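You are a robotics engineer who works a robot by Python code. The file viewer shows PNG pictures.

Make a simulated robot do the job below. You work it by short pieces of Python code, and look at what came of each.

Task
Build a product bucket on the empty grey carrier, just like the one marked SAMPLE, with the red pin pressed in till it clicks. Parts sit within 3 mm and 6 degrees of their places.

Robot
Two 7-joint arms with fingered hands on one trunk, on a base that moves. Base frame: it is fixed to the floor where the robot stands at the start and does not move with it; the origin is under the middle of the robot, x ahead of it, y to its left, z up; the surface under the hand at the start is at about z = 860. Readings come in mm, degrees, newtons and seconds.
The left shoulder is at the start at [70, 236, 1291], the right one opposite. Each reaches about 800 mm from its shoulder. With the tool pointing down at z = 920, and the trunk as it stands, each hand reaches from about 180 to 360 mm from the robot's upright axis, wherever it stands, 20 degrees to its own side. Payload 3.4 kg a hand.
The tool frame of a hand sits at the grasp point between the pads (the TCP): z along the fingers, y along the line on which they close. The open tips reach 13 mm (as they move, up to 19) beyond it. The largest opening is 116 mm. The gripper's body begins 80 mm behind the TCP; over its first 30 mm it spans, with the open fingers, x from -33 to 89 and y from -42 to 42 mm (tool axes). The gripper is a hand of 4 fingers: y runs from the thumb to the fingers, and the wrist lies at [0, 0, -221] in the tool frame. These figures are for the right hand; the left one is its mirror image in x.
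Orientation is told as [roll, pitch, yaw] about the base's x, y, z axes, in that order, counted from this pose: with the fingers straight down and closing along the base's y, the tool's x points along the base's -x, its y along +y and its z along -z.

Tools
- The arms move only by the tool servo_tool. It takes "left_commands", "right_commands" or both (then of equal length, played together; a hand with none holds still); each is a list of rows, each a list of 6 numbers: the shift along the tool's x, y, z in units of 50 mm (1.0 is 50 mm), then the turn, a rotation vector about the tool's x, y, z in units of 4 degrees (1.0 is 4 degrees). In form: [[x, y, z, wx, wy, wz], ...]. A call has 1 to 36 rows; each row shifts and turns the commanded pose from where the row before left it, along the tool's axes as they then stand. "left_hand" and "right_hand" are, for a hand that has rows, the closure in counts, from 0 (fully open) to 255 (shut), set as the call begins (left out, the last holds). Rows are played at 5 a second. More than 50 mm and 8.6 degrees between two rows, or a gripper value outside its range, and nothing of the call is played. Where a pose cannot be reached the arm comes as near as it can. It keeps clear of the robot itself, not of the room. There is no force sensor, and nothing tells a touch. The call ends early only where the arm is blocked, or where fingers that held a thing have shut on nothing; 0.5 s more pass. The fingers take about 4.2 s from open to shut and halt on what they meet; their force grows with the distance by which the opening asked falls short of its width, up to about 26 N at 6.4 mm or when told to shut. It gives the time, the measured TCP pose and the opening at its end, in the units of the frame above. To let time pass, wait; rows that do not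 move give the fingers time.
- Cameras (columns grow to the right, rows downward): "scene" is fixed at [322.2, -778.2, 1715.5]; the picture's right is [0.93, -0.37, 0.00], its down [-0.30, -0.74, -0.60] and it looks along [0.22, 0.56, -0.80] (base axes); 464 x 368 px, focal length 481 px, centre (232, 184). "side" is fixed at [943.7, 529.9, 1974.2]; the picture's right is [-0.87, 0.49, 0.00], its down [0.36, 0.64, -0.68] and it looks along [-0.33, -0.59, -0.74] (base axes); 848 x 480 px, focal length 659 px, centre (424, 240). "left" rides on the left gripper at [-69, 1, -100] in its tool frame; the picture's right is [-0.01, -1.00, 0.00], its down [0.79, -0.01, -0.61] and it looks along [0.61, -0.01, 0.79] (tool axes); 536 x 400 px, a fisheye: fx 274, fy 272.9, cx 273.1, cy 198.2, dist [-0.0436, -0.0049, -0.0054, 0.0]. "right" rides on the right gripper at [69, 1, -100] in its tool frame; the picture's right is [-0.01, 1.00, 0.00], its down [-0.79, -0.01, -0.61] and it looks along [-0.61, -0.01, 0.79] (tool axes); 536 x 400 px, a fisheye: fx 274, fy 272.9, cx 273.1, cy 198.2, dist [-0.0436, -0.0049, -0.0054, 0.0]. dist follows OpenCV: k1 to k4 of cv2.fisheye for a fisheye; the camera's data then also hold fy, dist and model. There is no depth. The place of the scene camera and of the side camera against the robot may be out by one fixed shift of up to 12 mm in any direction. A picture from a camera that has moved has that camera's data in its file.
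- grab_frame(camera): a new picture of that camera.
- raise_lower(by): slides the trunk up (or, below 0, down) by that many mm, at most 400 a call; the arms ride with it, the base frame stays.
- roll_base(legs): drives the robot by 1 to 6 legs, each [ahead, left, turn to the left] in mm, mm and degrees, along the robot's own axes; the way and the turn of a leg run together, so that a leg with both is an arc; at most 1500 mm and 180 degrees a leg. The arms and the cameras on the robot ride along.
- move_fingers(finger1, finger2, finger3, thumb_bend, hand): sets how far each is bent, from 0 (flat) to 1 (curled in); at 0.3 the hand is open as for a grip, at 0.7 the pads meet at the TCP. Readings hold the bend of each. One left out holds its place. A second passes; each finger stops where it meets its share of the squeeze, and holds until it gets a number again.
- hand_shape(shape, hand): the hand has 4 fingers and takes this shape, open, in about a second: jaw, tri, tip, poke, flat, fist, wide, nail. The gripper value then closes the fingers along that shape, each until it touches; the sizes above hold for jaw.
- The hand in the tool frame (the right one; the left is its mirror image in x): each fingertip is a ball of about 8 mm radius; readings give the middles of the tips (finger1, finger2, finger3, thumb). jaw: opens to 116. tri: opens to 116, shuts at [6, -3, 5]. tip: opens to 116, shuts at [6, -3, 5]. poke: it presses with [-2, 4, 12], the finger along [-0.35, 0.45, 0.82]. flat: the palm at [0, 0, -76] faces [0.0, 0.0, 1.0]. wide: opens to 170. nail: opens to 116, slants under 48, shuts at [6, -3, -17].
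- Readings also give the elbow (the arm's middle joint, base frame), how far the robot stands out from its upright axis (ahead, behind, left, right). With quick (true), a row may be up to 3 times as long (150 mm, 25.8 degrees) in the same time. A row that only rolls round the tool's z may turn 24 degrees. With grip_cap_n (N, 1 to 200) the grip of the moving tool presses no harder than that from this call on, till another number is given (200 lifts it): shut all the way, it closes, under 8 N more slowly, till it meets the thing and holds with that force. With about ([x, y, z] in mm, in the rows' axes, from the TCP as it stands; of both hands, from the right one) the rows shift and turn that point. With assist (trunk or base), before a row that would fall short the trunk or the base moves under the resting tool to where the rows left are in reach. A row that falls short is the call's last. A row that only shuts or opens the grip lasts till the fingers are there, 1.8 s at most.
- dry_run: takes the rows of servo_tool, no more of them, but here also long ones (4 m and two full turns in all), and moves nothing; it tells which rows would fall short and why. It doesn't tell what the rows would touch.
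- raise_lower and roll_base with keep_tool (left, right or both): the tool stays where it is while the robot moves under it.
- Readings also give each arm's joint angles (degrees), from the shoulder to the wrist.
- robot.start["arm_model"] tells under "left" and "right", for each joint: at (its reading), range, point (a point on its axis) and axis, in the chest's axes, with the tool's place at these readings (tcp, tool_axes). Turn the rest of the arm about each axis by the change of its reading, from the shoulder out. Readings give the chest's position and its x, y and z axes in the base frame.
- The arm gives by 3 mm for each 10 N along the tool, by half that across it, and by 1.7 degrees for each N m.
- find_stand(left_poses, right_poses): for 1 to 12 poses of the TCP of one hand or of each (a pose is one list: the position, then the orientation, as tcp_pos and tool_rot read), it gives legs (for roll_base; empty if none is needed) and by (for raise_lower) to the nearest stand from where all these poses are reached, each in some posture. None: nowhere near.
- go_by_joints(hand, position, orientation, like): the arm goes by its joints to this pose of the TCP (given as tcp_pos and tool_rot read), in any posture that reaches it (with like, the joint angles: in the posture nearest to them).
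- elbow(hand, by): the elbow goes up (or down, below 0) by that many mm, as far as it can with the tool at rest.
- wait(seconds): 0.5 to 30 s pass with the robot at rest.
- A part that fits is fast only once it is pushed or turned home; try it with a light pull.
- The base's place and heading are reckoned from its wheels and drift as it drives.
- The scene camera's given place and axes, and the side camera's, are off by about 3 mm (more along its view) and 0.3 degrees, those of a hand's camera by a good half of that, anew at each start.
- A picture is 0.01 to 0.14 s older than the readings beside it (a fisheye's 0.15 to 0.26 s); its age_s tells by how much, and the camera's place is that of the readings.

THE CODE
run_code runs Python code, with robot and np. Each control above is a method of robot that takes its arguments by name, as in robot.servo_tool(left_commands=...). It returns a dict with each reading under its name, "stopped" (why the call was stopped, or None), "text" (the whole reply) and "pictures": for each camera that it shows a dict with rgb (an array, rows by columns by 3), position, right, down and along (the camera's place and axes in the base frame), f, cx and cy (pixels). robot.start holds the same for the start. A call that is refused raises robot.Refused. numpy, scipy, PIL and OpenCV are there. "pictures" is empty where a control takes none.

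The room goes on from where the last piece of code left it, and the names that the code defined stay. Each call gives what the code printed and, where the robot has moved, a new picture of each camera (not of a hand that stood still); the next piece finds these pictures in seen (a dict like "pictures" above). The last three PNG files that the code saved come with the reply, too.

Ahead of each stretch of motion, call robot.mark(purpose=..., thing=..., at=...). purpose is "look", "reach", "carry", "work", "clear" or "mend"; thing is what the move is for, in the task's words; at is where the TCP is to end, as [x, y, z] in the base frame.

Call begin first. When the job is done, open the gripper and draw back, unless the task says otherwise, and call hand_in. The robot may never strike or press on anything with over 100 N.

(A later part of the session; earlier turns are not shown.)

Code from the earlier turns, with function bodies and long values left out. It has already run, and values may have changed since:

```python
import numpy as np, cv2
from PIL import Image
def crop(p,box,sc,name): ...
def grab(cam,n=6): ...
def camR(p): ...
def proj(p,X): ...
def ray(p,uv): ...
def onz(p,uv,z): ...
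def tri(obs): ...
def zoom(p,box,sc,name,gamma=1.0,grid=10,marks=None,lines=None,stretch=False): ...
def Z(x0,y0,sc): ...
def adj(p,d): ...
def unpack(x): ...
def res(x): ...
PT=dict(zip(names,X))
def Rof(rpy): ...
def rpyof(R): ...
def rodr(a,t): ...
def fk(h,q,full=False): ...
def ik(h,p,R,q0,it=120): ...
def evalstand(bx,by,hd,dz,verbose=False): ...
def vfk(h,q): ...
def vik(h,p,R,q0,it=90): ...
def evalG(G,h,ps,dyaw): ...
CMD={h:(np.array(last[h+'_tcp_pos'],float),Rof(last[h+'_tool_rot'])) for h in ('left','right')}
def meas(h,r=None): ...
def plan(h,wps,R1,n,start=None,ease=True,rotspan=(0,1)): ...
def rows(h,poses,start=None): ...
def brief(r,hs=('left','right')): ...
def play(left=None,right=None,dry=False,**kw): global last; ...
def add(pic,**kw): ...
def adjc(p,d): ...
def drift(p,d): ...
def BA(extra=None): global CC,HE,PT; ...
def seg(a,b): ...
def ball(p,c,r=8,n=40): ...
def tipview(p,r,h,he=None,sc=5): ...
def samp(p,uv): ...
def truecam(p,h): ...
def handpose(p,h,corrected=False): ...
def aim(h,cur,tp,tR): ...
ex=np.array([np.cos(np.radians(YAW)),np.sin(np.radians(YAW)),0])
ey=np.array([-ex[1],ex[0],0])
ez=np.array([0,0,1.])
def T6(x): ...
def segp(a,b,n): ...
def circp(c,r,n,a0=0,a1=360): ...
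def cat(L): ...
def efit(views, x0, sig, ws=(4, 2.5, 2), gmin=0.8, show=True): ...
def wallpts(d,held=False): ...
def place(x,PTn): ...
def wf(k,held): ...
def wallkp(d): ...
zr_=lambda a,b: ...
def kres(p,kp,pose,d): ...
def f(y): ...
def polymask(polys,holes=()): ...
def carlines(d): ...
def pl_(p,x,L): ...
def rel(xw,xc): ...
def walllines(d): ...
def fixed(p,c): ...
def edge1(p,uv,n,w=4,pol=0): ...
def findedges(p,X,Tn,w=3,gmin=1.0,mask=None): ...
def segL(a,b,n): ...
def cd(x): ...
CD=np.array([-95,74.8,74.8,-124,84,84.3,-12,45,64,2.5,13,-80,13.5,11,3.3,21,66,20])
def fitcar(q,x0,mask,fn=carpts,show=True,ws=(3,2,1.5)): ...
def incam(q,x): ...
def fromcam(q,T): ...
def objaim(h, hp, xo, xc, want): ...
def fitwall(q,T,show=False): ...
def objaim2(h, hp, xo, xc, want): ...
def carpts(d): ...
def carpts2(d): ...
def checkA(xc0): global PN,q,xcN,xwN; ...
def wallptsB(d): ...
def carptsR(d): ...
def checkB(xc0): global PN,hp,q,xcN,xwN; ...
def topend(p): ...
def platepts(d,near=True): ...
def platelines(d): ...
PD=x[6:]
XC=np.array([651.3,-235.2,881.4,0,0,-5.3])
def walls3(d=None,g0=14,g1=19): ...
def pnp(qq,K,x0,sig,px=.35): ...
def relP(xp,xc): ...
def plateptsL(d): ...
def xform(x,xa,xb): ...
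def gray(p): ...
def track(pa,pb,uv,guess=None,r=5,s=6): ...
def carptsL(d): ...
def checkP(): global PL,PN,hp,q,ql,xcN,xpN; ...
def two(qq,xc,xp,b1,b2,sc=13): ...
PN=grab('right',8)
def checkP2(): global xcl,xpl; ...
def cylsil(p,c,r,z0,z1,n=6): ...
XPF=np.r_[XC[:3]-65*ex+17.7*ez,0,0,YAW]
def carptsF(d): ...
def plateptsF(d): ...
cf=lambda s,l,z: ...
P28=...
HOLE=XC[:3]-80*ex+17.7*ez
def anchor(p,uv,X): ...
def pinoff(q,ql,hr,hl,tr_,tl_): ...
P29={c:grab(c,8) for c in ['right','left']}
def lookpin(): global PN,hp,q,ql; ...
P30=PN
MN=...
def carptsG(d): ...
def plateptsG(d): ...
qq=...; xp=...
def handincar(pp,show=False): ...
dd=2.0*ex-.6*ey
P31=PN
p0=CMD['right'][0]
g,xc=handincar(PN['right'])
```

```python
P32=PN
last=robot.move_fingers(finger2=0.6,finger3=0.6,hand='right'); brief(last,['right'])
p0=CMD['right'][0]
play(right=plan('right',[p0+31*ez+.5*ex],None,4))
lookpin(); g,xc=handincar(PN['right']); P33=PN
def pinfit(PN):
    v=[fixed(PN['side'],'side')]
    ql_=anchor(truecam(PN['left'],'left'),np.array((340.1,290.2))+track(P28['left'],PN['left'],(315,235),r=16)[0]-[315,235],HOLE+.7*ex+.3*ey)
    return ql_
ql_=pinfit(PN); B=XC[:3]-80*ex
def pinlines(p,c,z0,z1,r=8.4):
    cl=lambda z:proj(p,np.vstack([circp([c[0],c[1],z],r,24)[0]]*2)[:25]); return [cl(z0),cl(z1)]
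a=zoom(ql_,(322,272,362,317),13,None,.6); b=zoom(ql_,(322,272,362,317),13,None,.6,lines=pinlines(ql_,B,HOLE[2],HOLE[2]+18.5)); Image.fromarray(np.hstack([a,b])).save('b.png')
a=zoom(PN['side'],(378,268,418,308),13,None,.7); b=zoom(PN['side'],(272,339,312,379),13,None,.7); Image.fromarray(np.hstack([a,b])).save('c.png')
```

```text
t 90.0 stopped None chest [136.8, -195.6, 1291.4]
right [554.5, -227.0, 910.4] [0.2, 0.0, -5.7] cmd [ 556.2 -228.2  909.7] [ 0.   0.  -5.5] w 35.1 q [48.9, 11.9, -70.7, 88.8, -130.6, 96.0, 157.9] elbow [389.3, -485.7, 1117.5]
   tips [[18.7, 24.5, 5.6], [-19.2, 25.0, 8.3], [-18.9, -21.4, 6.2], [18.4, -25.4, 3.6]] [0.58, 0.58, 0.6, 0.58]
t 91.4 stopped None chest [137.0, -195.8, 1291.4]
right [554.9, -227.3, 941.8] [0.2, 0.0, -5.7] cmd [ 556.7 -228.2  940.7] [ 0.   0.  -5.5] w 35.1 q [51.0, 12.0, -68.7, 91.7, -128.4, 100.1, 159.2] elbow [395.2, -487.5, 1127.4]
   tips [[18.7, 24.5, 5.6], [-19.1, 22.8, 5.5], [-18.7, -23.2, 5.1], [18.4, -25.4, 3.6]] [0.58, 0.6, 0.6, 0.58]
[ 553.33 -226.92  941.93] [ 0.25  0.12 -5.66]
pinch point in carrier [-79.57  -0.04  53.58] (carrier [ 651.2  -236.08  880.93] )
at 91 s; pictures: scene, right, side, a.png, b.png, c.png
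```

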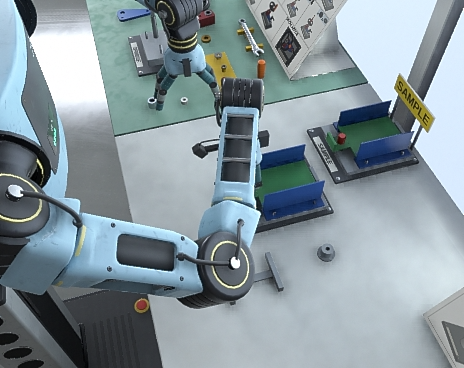

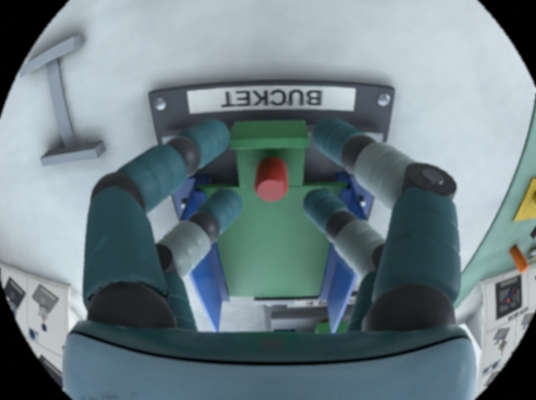

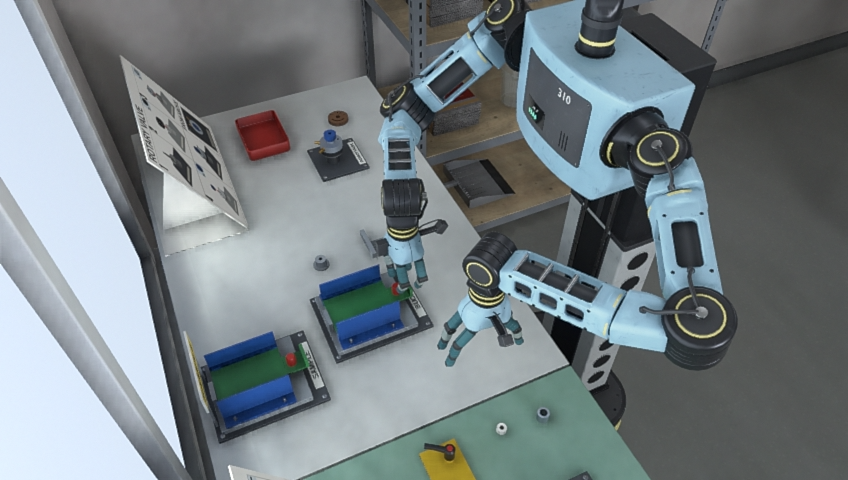

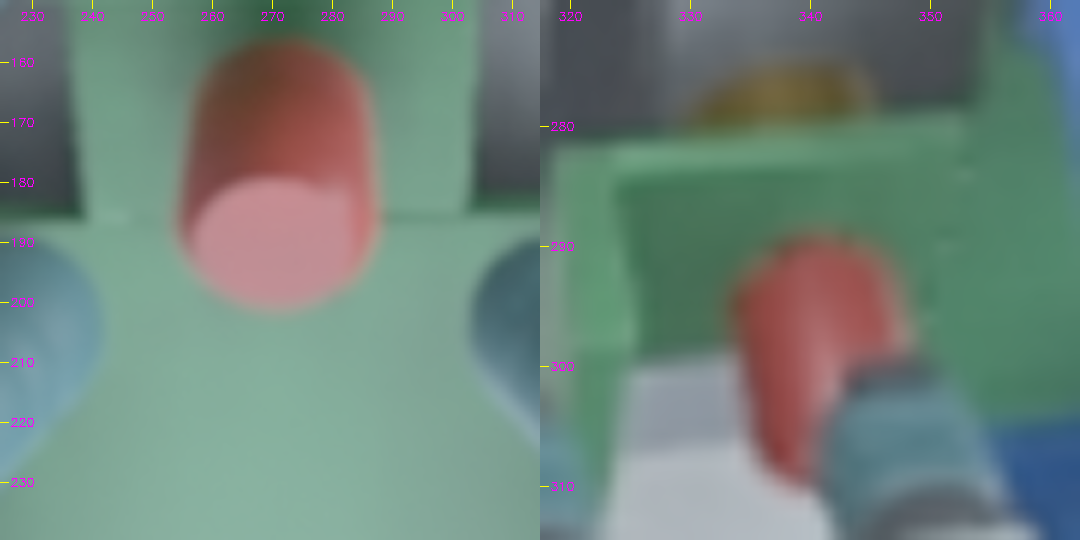

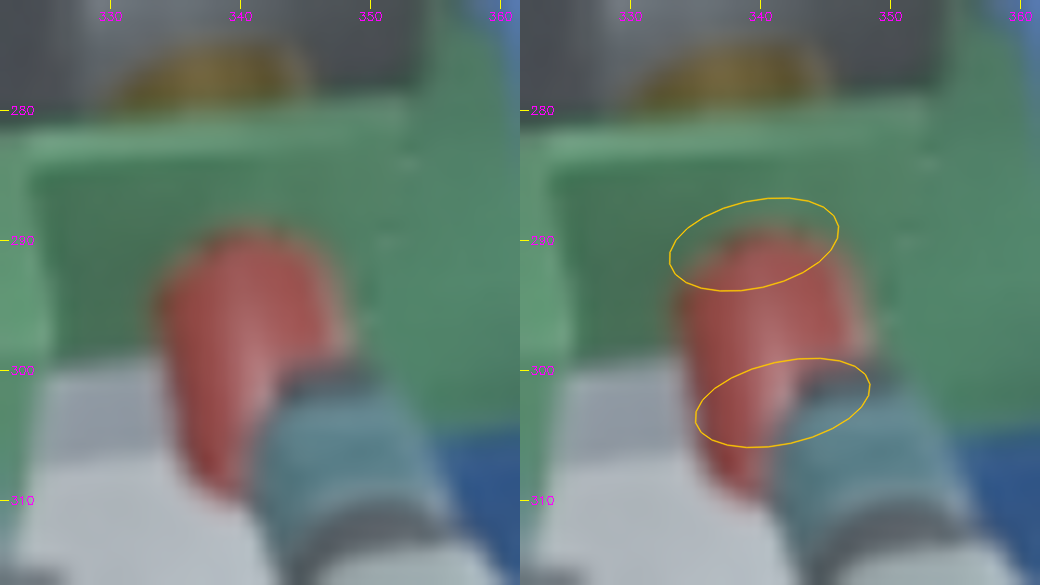

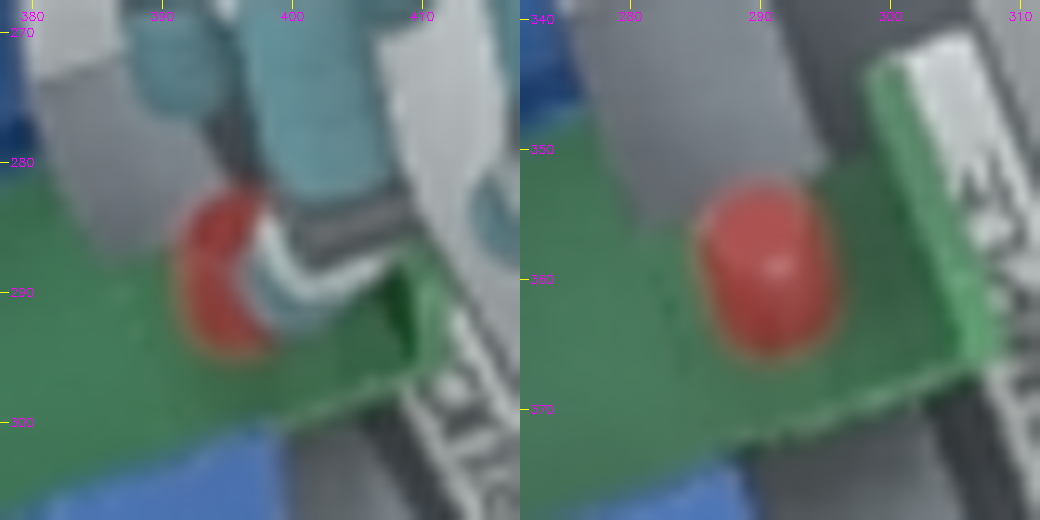

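```python
def pinjoint(PN,xc,x0=(-80,0,21.5,41.5)):
    qr=truecam(PN['right'],'right'); ql_=pinfit(PN); Pc,Rc=T6(xc); Pc0,Rc0=T6(XC)
    def fr(x): c=Pc+Rc@[x[0],x[1],30]; return cylsil(qr,c[:2],8.45,c[2]-30+x[2],c[2]-30+x[3])
    def fl(x): c=Pc0+Rc0@[x[0],x[1],0]; return cylsil(ql_,c[:2],8.45,c[2]+x[2],c[2]+x[3])
    return efit([(qr,fr,None),(ql_,fl,polymask([[(341,298),(360,298),(360,320),(340,320)]]))],x0,[1,1,2,2],ws=(3,2))
xpin=pinjoint(P33,xc)
last=robot.move_fingers(finger2=0.71,finger3=0.71,hand='right'); brief(last,['right'])
p0=CMD['right'][0]; dd=(xpin[0]-g[0]+.5)*ex+(xpin[1]-g[1])*ey; print(dd)
robot.mark(purpose="work",thing="press the red pin in till it clicks",at=[float(v) for v in p0+dd-19*ez])
play(right=plan('right',[p0+dd-5*ez,p0+dd-19*ez],None,7))
lookpin(); g,xc=handincar(PN['right']); P34=PN
ql_=pinfit(PN)
a=zoom(ql_,(322,272,362,317),13,None,.6); b=zoom(ql_,(322,272,362,317),13,None,.6,lines=pinlines(ql_,B,HOLE[2],HOLE[2]+20)); Image.fromarray(np.hstack([a,b])).save('b.png')
```

```text
fit [-80.01  -0.35  22.21  42.45] 
  sd [0.1  0.06 0.18 0.16] n 57 med px 0.21
t 92.3 stopped None chest [137.0, -195.7, 1291.4]
right [555.0, -227.2, 941.7] [0.2, 0.0, -5.7] cmd [ 556.7 -228.2  940.7] [ 0.   0.  -5.5] w 35.1 q [51.0, 12.0, -68.7, 91.7, -128.4, 100.1, 159.2] elbow [395.2, -487.5, 1127.4]
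   tips [[18.7, 24.5, 5.6], [-19.1, 7.1, 5.1], [-19.2, -8.2, 3.6], [18.4, -25.4, 3.6]] [0.58, 0.7, 0.7, 0.58]
[ 0.03 -0.31  0.  ]
t 93.9 stopped None chest [134.9, -195.0, 1291.3]
right [553.1, -227.2, 930.6] [0.1, -0.8, -5.7] cmd [ 556.7 -228.5  921.7] [ 0.   0.  -5.5] w 35.1 q [50.1, 12.1, -69.7, 90.8, -129.7, 98.1, 158.7] elbow [397.0, -487.3, 1125.6]
   tips [[18.7, 24.5, 5.6], [-19.0, 7.6, 4.0], [-19.2, -7.4, 4.0], [18.4, -25.4, 3.6]] [0.58, 0.7, 0.71, 0.58]
[ 552.69 -226.43  932.99] [ 0.26 -0.61 -5.59]
pinch point in carrier [-80.73   0.09  42.74] (carrier [ 651.8  -235.8   883.04] )
at 94 s; pictures: scene, right, side, a.png, b.png
```

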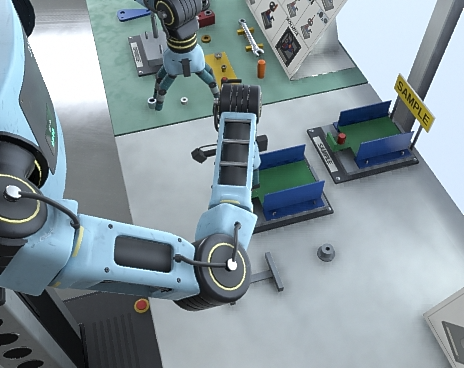

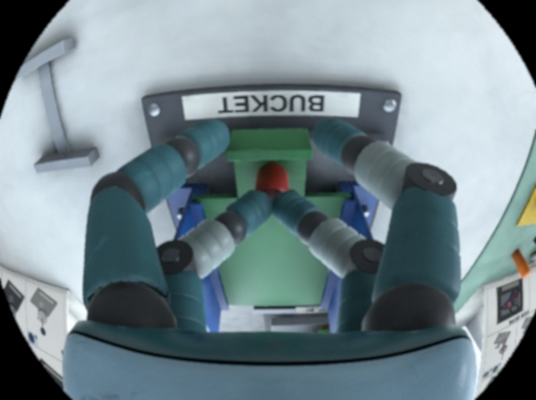

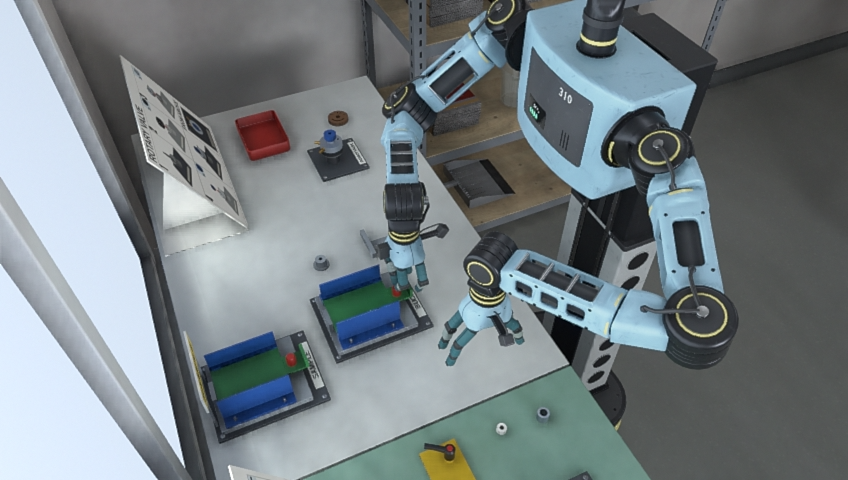

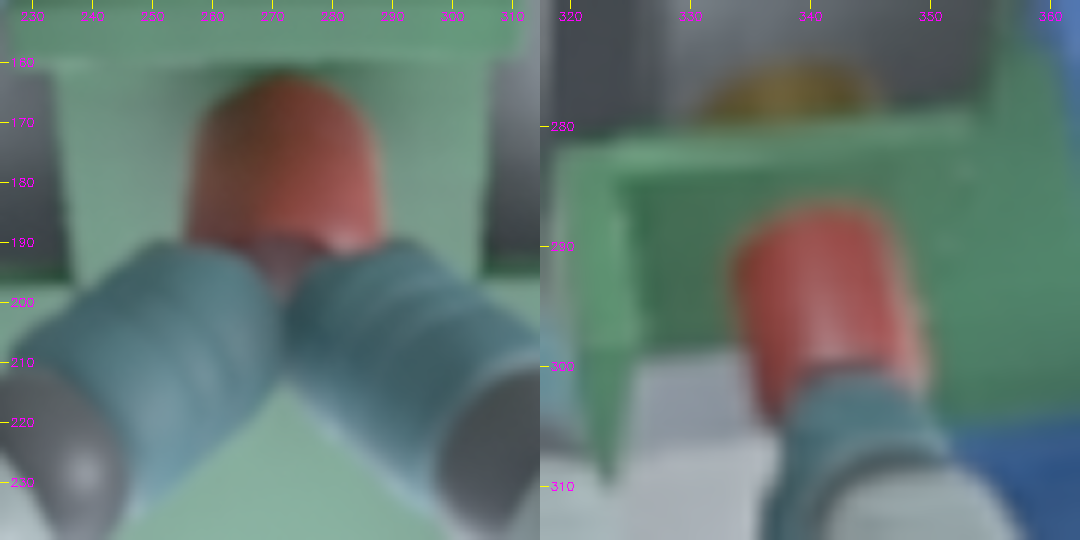

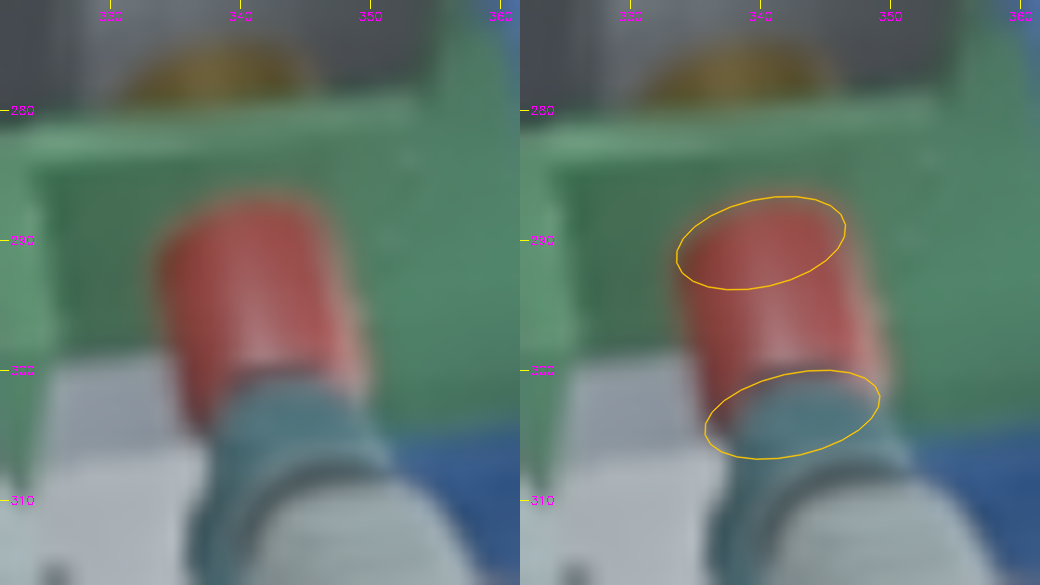

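```python
robot.mark(purpose="work",thing="test the red pin with a light pull",at=[556,-228,922])
p0=CMD['right'][0]
play(right=plan('right',[p0+15*ez],None,3),grip_cap_n=4)
last=robot.move_fingers(finger2=0.61,finger3=0.61,hand='right'); brief(last,['right'])
lookpin(); g,xc=handincar(PN['right']); P35=PN; xpin=pinjoint(PN,xc,(-80,0,18,38))
p0=CMD['right'][0]; dd=(xpin[0]-g[0]-.7)*ex+(xpin[1]-g[1])*ey+(28.5-g[2])*ez; print(dd)
play(right=plan('right',[p0+dd],None,4))
P36=grab('right',8); handincar(P36)
last=robot.move_fingers(finger2=0.7,finger3=0.7,hand='right'); brief(last,['right'])
lookpin(); g,xc=handincar(PN['right']); P37=PN
Image.fromarray(np.hstack([zoom(p,(215,165,330,250),5,None,.6) for p in (P31['right'],P37['right'])])).save('b.png')
for uv in ((228,224),(318,222)): print(track(P31['right'],P37['right'],uv,r=10)[0]-uv)
```

```text
t 95.0 stopped None chest [137.2, -194.4, 1290.7]
right [553.1, -226.5, 936.7] [0.1, 0.0, -5.6] cmd [ 556.7 -228.5  936.7] [ 0.   0.  -5.5] w 35.1 q [50.7, 12.1, -69.1, 91.4, -128.7, 99.4, 159.0] elbow [397.3, -490.1, 1125.9]
   tips [[18.7, 24.5, 5.6], [-19.0, 7.6, 4.0], [-19.2, -7.4, 4.0], [18.4, -25.4, 3.6]] [0.58, 0.7, 0.71, 0.58]
t 96.4 stopped None chest [137.5, -194.4, 1290.8]
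right [553.4, -226.7, 936.5] [0.1, 0.0, -5.6] cmd [ 556.7 -228.5  936.7] [ 0.   0.  -5.5] w 35.1 q [50.7, 12.1, -69.1, 91.3, -128.7, 99.4, 158.9] elbow [397.3, -490.1, 1125.9]
   tips [[18.7, 24.5, 5.6], [-18.5, 11.4, 3.9], [-19.0, -9.8, 3.4], [18.4, -25.4, 3.6]] [0.58, 0.68, 0.69, 0.58]
[ 553.12 -226.34  937.77] [ 0.12  0.17 -5.58]
pinch point in carrier [-79.74  -0.7   48.64] (carrier [ 651.2  -234.82  881.64] )
fit [-80.32   0.23  17.86  36.88] 
  sd [0.1  0.1  0.18 0.25] n 57 med px 0.43
[ -1.19   1.04 -20.14]
t 97.9 stopped None chest [137.7, -194.5, 1290.7]
right [553.9, -225.3, 918.5] [0.1, 0.0, -5.6] cmd [ 555.5 -227.5  916.6] [ 0.   0.  -5.5] w 35.1 q [49.4, 11.9, -70.4, 89.7, -130.1, 97.0, 158.5] elbow [390.2, -489.2, 1122.8]
   tips [[18.7, 24.5, 5.6], [-19.0, 15.6, 4.5], [-18.4, -16.9, 6.0], [18.4, -25.4, 3.6]] [0.58, 0.64, 0.64, 0.58]
pinch point in carrier [-81.65   0.46  30.57] (carrier [ 651.42 -234.65  881.18] )
t 98.8 stopped None chest [137.5, -194.4, 1290.8]
right [553.6, -225.3, 918.7] [0.1, 0.0, -5.6] cmd [ 555.5 -227.5  916.6] [ 0.   0.  -5.5] w 35.1 q [49.3, 11.9, -70.4, 89.7, -130.1, 97.0, 158.4] elbow [390.2, -489.2, 1122.8]
   tips [[18.7, 24.5, 5.6], [-19.0, 15.6, 4.5], [-18.4, -16.9, 6.0], [18.4, -25.4, 3.6]] [0.58, 0.65, 0.64, 0.58]
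[ 551.25 -224.82  919.32] [ 0.17  0.04 -5.7 ]
pinch point in carrier [-81.72   0.74  29.82] (carrier [ 651.21 -235.03  882.07] )
[-6.    4.62]
[6.   3.38]
at 99 s; pictures: scene, right, side, a.png, b.png
```

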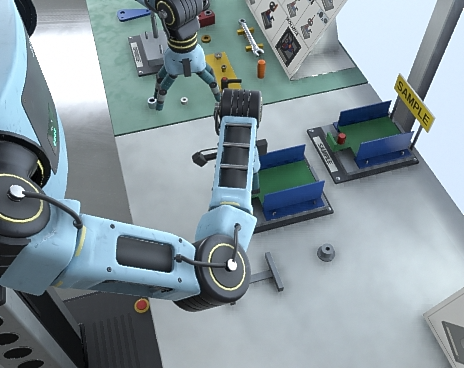

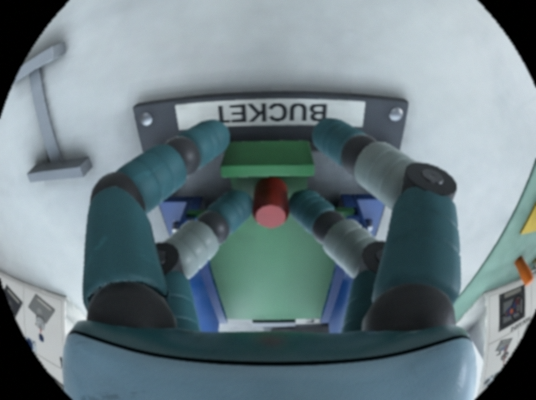

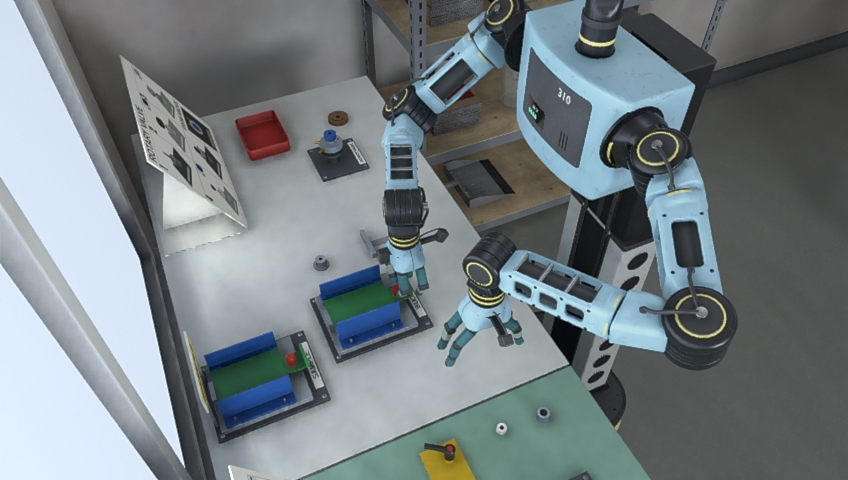

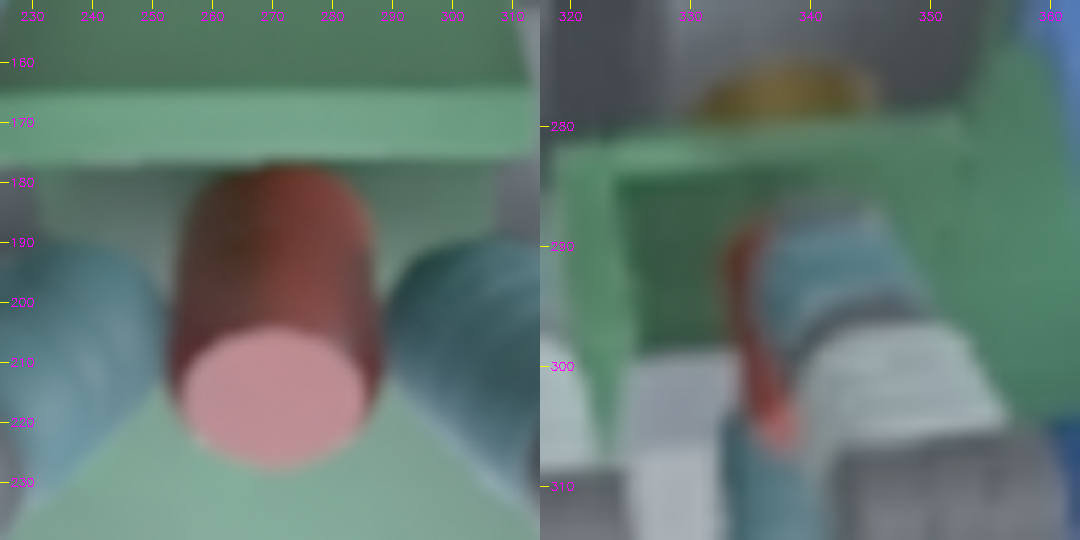

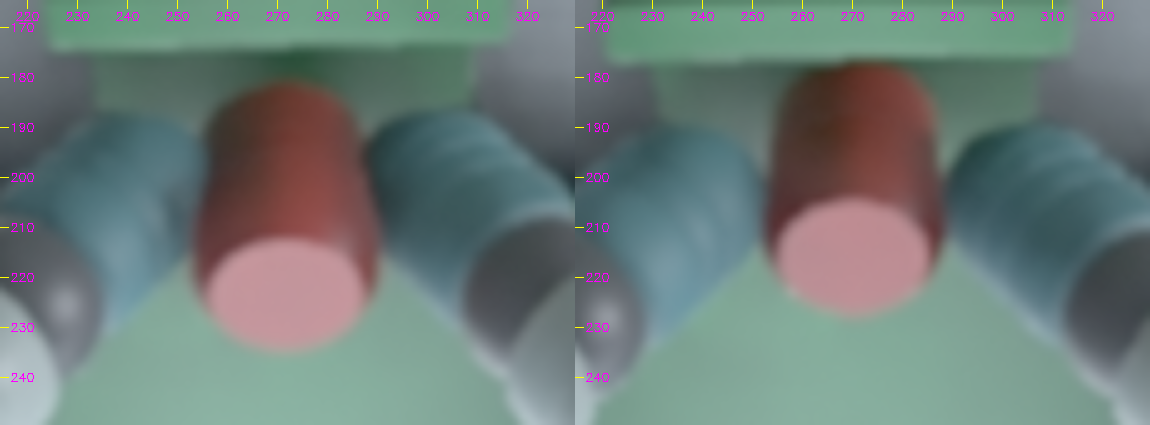

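```python
p0,Rn=CMD['right']
play(right=[(p0,Rn)]*2+plan('right',[p0+6*ez],None,4))
lookpin(); g,xc=handincar(PN['right']); P38=PN
qr=truecam(PN['right'],'right'); Pc,Rc=T6(xc)
for pp in (P37,P38):
    qr=truecam(pp['right'],'right'); _,xc_=handincar(pp['right']); Pc,Rc=T6(xc_); c=Pc+Rc@[-80,0,30]
    efit([(qr,lambda x:cylsil(qr,c[:2]+x[1]*ey[:2],8.45,c[2]-30+x[0],c[2]-30+x[0]+19),None)],[18,0],[3,1],ws=(3,2))
Image.fromarray(np.hstack([zoom(p['left'],(322,272,362,317),9,None,.6) for p in (P35,P37,P38)])).save('b.png')
```

```text
t 100.6 stopped None chest [137.5, -194.3, 1290.8]
right [552.9, -226.9, 923.8] [0.1, 0.0, -5.6] cmd [ 555.5 -227.5  922.6] [ 0.   0.  -5.5] w 35.1 q [49.7, 12.1, -70.0, 90.4, -129.6, 97.8, 158.7] elbow [391.9, -486.7, 1120.3]
   tips [[18.7, 24.5, 5.6], [-19.0, 15.6, 4.5], [-18.3, -15.6, 4.5], [18.4, -25.4, 3.6]] [0.58, 0.65, 0.64, 0.58]
[ 552.14 -225.95  925.14] [ 0.15  0.11 -5.53]
pinch point in carrier [-81.71   0.23  35.92] (carrier [ 652.15 -235.33  881.78] )
pinch point in carrier [-81.72   0.74  29.82] (carrier [ 651.21 -235.03  882.07] )
fit [17.75  0.01] 
  sd [0.17 0.12] n 29 med px 0.89
pinch point in carrier [-81.71   0.23  35.92] (carrier [ 652.15 -235.33  881.78] )
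fit [17.73 -0.06] 
  sd [0.16 0.08] n 28 med px 0.40
at 101 s; pictures: scene, right, side, a.png, b.png
```

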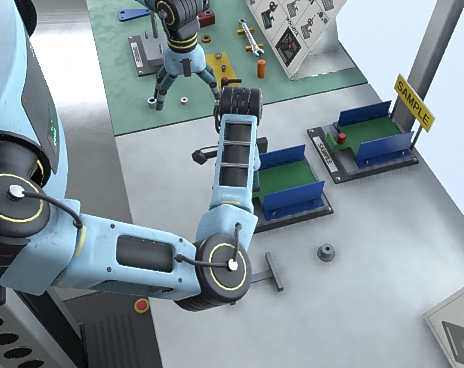

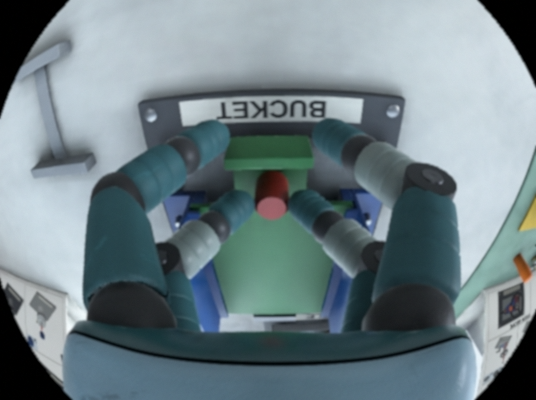

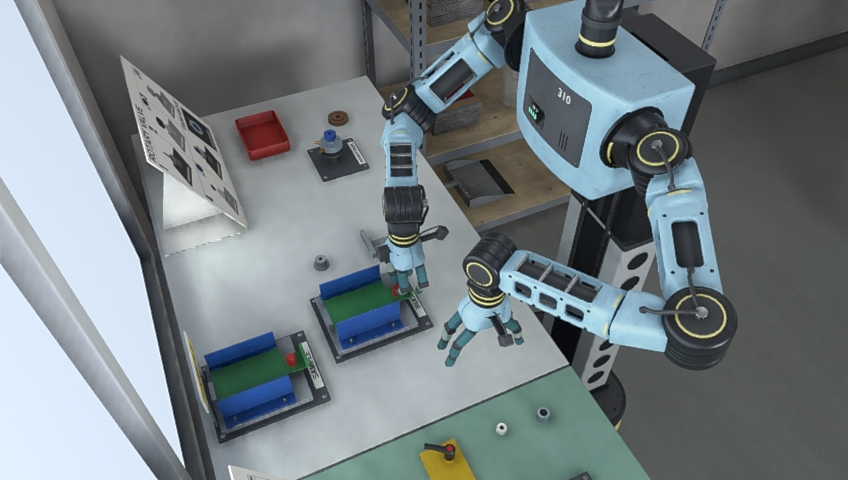

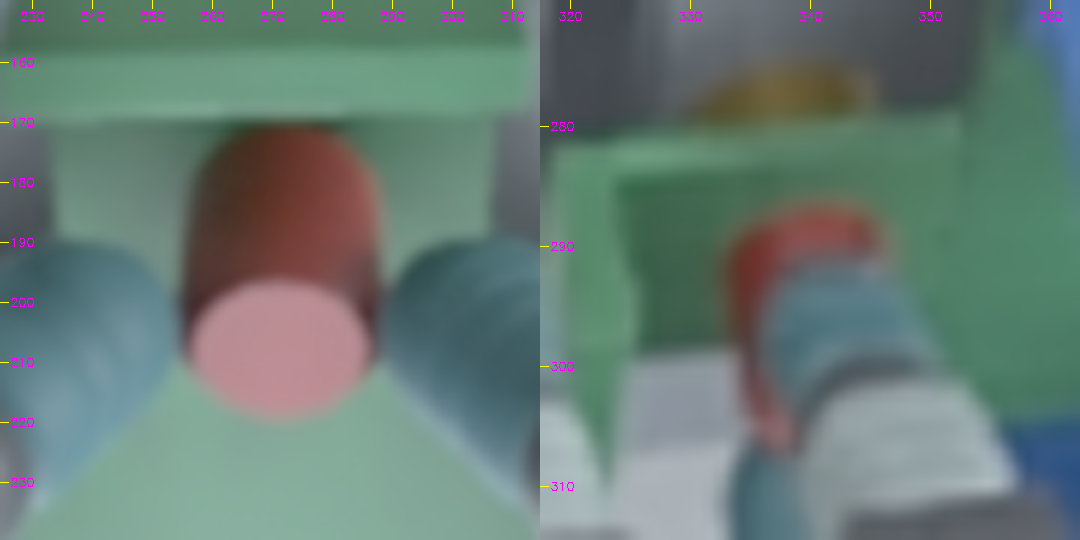

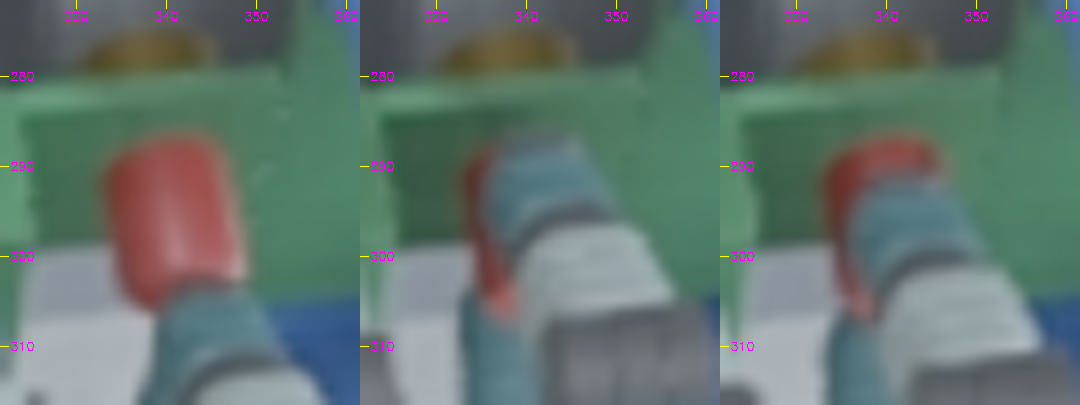

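```python
p0,Rn=CMD['right']
pr=[(p0,Rn)]+plan('right',[p0+30*ez-2*ex,p0+65*ez-22*ex-25*ey,[455,-420,1035]],None,15)
robot.mark(purpose="clear",thing="finished product bucket",at=[455,-420,1035])
play(right=pr,right_hand=0,grip_cap_n=200)
PF={c:grab(c,8) for c in ['right','left','scene','side']}
XB=np.array([650.9,-234.6,882.3,0,0,-5.3]); XS=XB.copy(); XS[:2]+=np.mean([PT['S'+n][:2]-PT[n][:2] for n in ('scrFL','scrFR','labFR','labBL')],0)
V=[fixed(PF[c],c) for c in ('scene','side')]
for nm,X_ in (('built',XB),('sample',XS)):
    Pc,Rc=T6(X_); print(nm,'pin x,y,top')
    def mk(v):
        def f(x): c=Pc+Rc@[x[0],x[1],0]; return cylsil(v,c[:2],8.45,c[2]+x[2]-19,c[2]+x[2])
        return f
    efit([(v,mk(v),None) for v in V],[-80,0,37],[2,2,3],ws=(1.5,1.5))
    for s in (-1,1):
        print(' wall',s,'y,z of top edge')
        efit([(V[0],lambda x:place(X_,segp([-60,x[0]+1.4,x[1]],[60,x[0]+1.4,x[1]],30)),None),(V[1],lambda x:place(X_,segp([-60,x[0]-1.4,x[1]],[60,x[0]-1.4,x[1]],30)),None)],[s*51.2,61.8],[2,2],ws=(1.5,1.5))
def ov(v,X_): return pl_(v,X_,walls3())+pl_(v,np.r_[X_[:3]-64.5*ex+17.7*ez,X_[3:]],platelines(PD)[:2])
a=np.hstack([zoom(V[0],(212,135,340,242),5,None,.7),zoom(V[0],(298,85,426,192),5,None,.7)]); b=np.hstack([zoom(V[1],(306,255,434,368),5,None,.7),zoom(V[1],(200,327,328,440),5,None,.7)])
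Image.fromarray(np.vstack([a,b])).save('a.png')
a=np.hstack([zoom(V[0],(212,135,340,242),5,None,.7,lines=ov(V[0],XB)),zoom(V[0],(298,85,426,192),5,None,.7,lines=ov(V[0],XS))]); b=np.hstack([zoom(V[1],(306,255,434,368),5,None,.7,lines=ov(V[1],XB)),zoom(V[1],(200,327,328,440),5,None,.7,lines=ov(V[1],XS))])
Image.fromarray(np.vstack([a,b])).save('b.png')
zoom(PF['left'],(295,220,392,325),9,'c.png',.6)
```

```text
t 105.0 stopped None chest [137.2, -196.2, 1291.1]
right [453.6, -418.9, 1036.1] [0.2, 0.0, -5.6] cmd [ 455. -420. 1035.] [ 0.   0.  -5.5] w 115.9 q [48.8, 59.7, -54.9, 135.9, -105.2, 102.2, 158.7] elbow [289.7, -671.1, 1201.1]
   tips [[19.3, 66.3, 4.9], [-19.2, 64.9, 5.1], [-18.9, -66.2, 5.1], [17.7, -65.8, 5.4]] [0.3, 0.3, 0.3, 0.28]
built pin x,y,top
fit [-80.6   -0.28  36.24] 
  sd [0.23 0.4  0.54] n 41 med px 0.29
 wall -1 y,z of top edge
fit [-51.37  61.37] 
  sd [0.27 0.34] n 59 med px 0.32
 wall 1 y,z of top edge
fit [50.97 61.26] 
  sd [0.12 0.16] n 58 med px 0.13
sample pin x,y,top
fit [-80.12  -0.14  37.54] 
  sd [0.14 0.17 0.23] n 67 med px 0.20
 wall -1 y,z of top edge
fit [-52.15  61.16] 
  sd [0.23 0.31] n 59 med px 0.20
 wall 1 y,z of top edge
fit [50.58 60.49] 
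  sd [0.11 0.15] n 60 med px 0.11
at 105 s; pictures: scene, right, side, a.png, b.png, c.png
```

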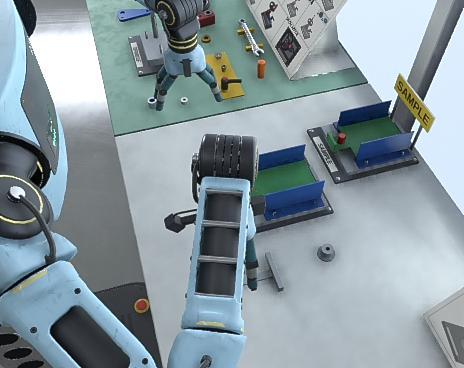

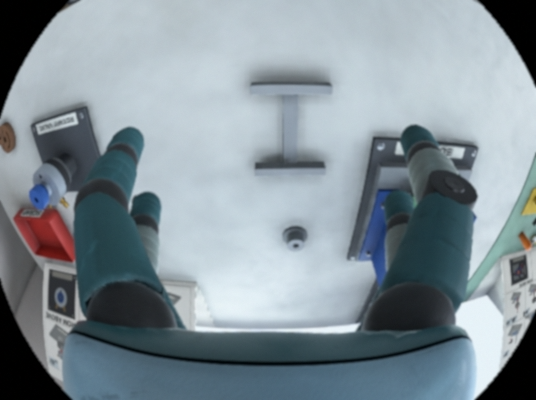

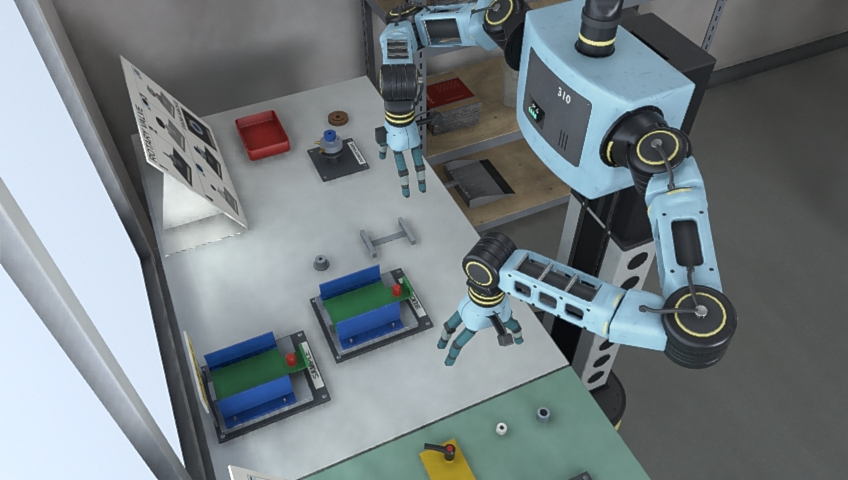

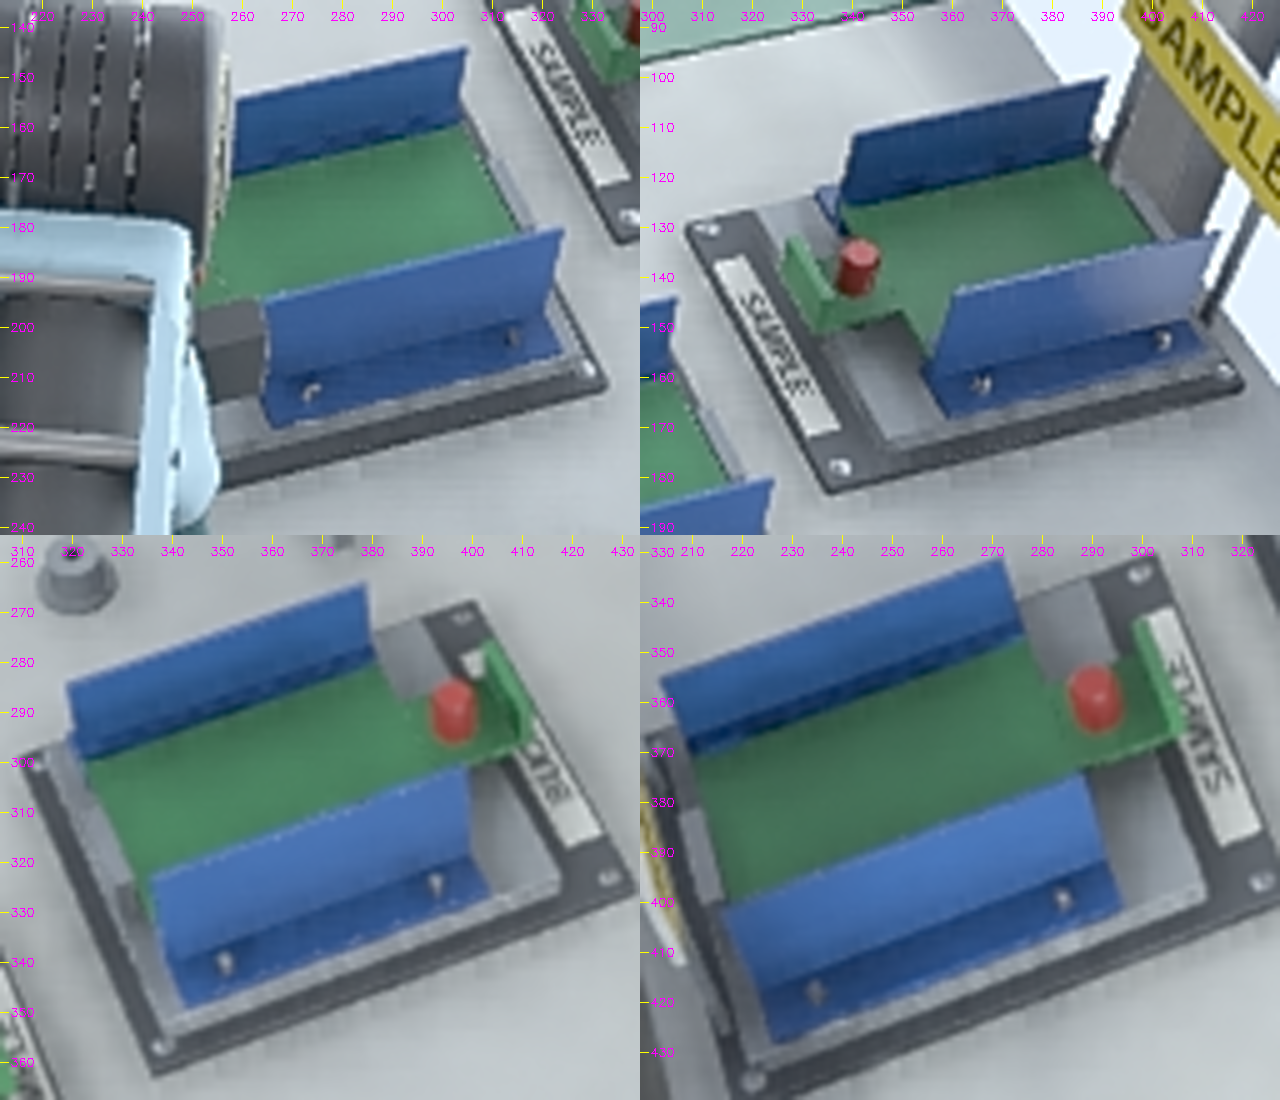

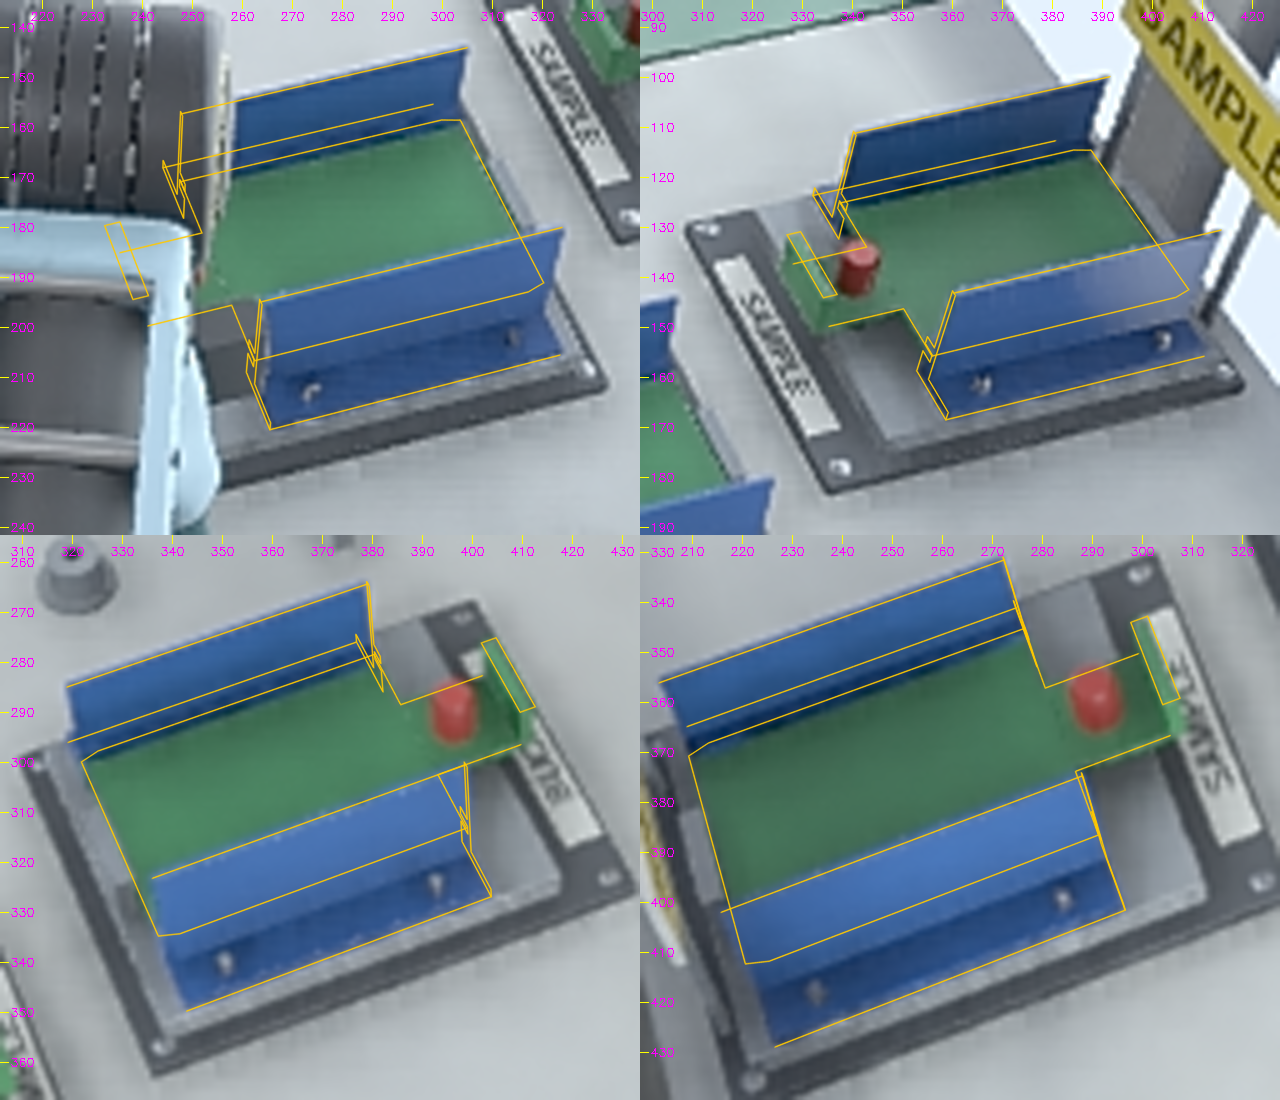

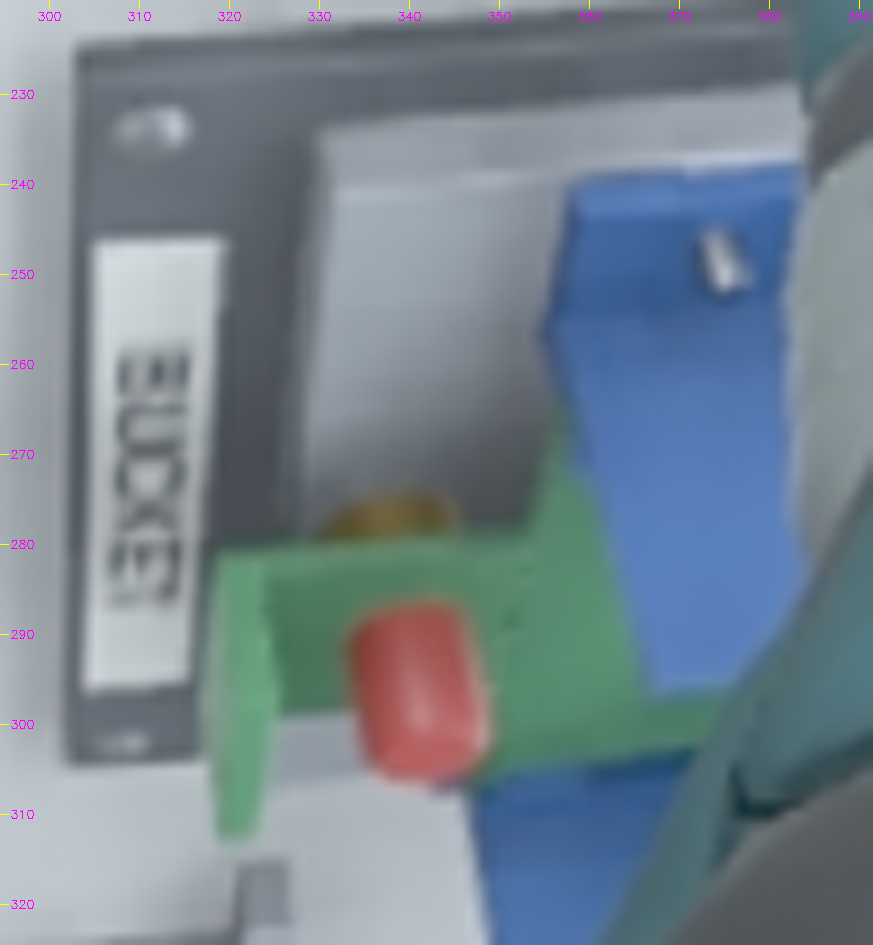

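Request:
hand_in()

```text
Handed in.
```

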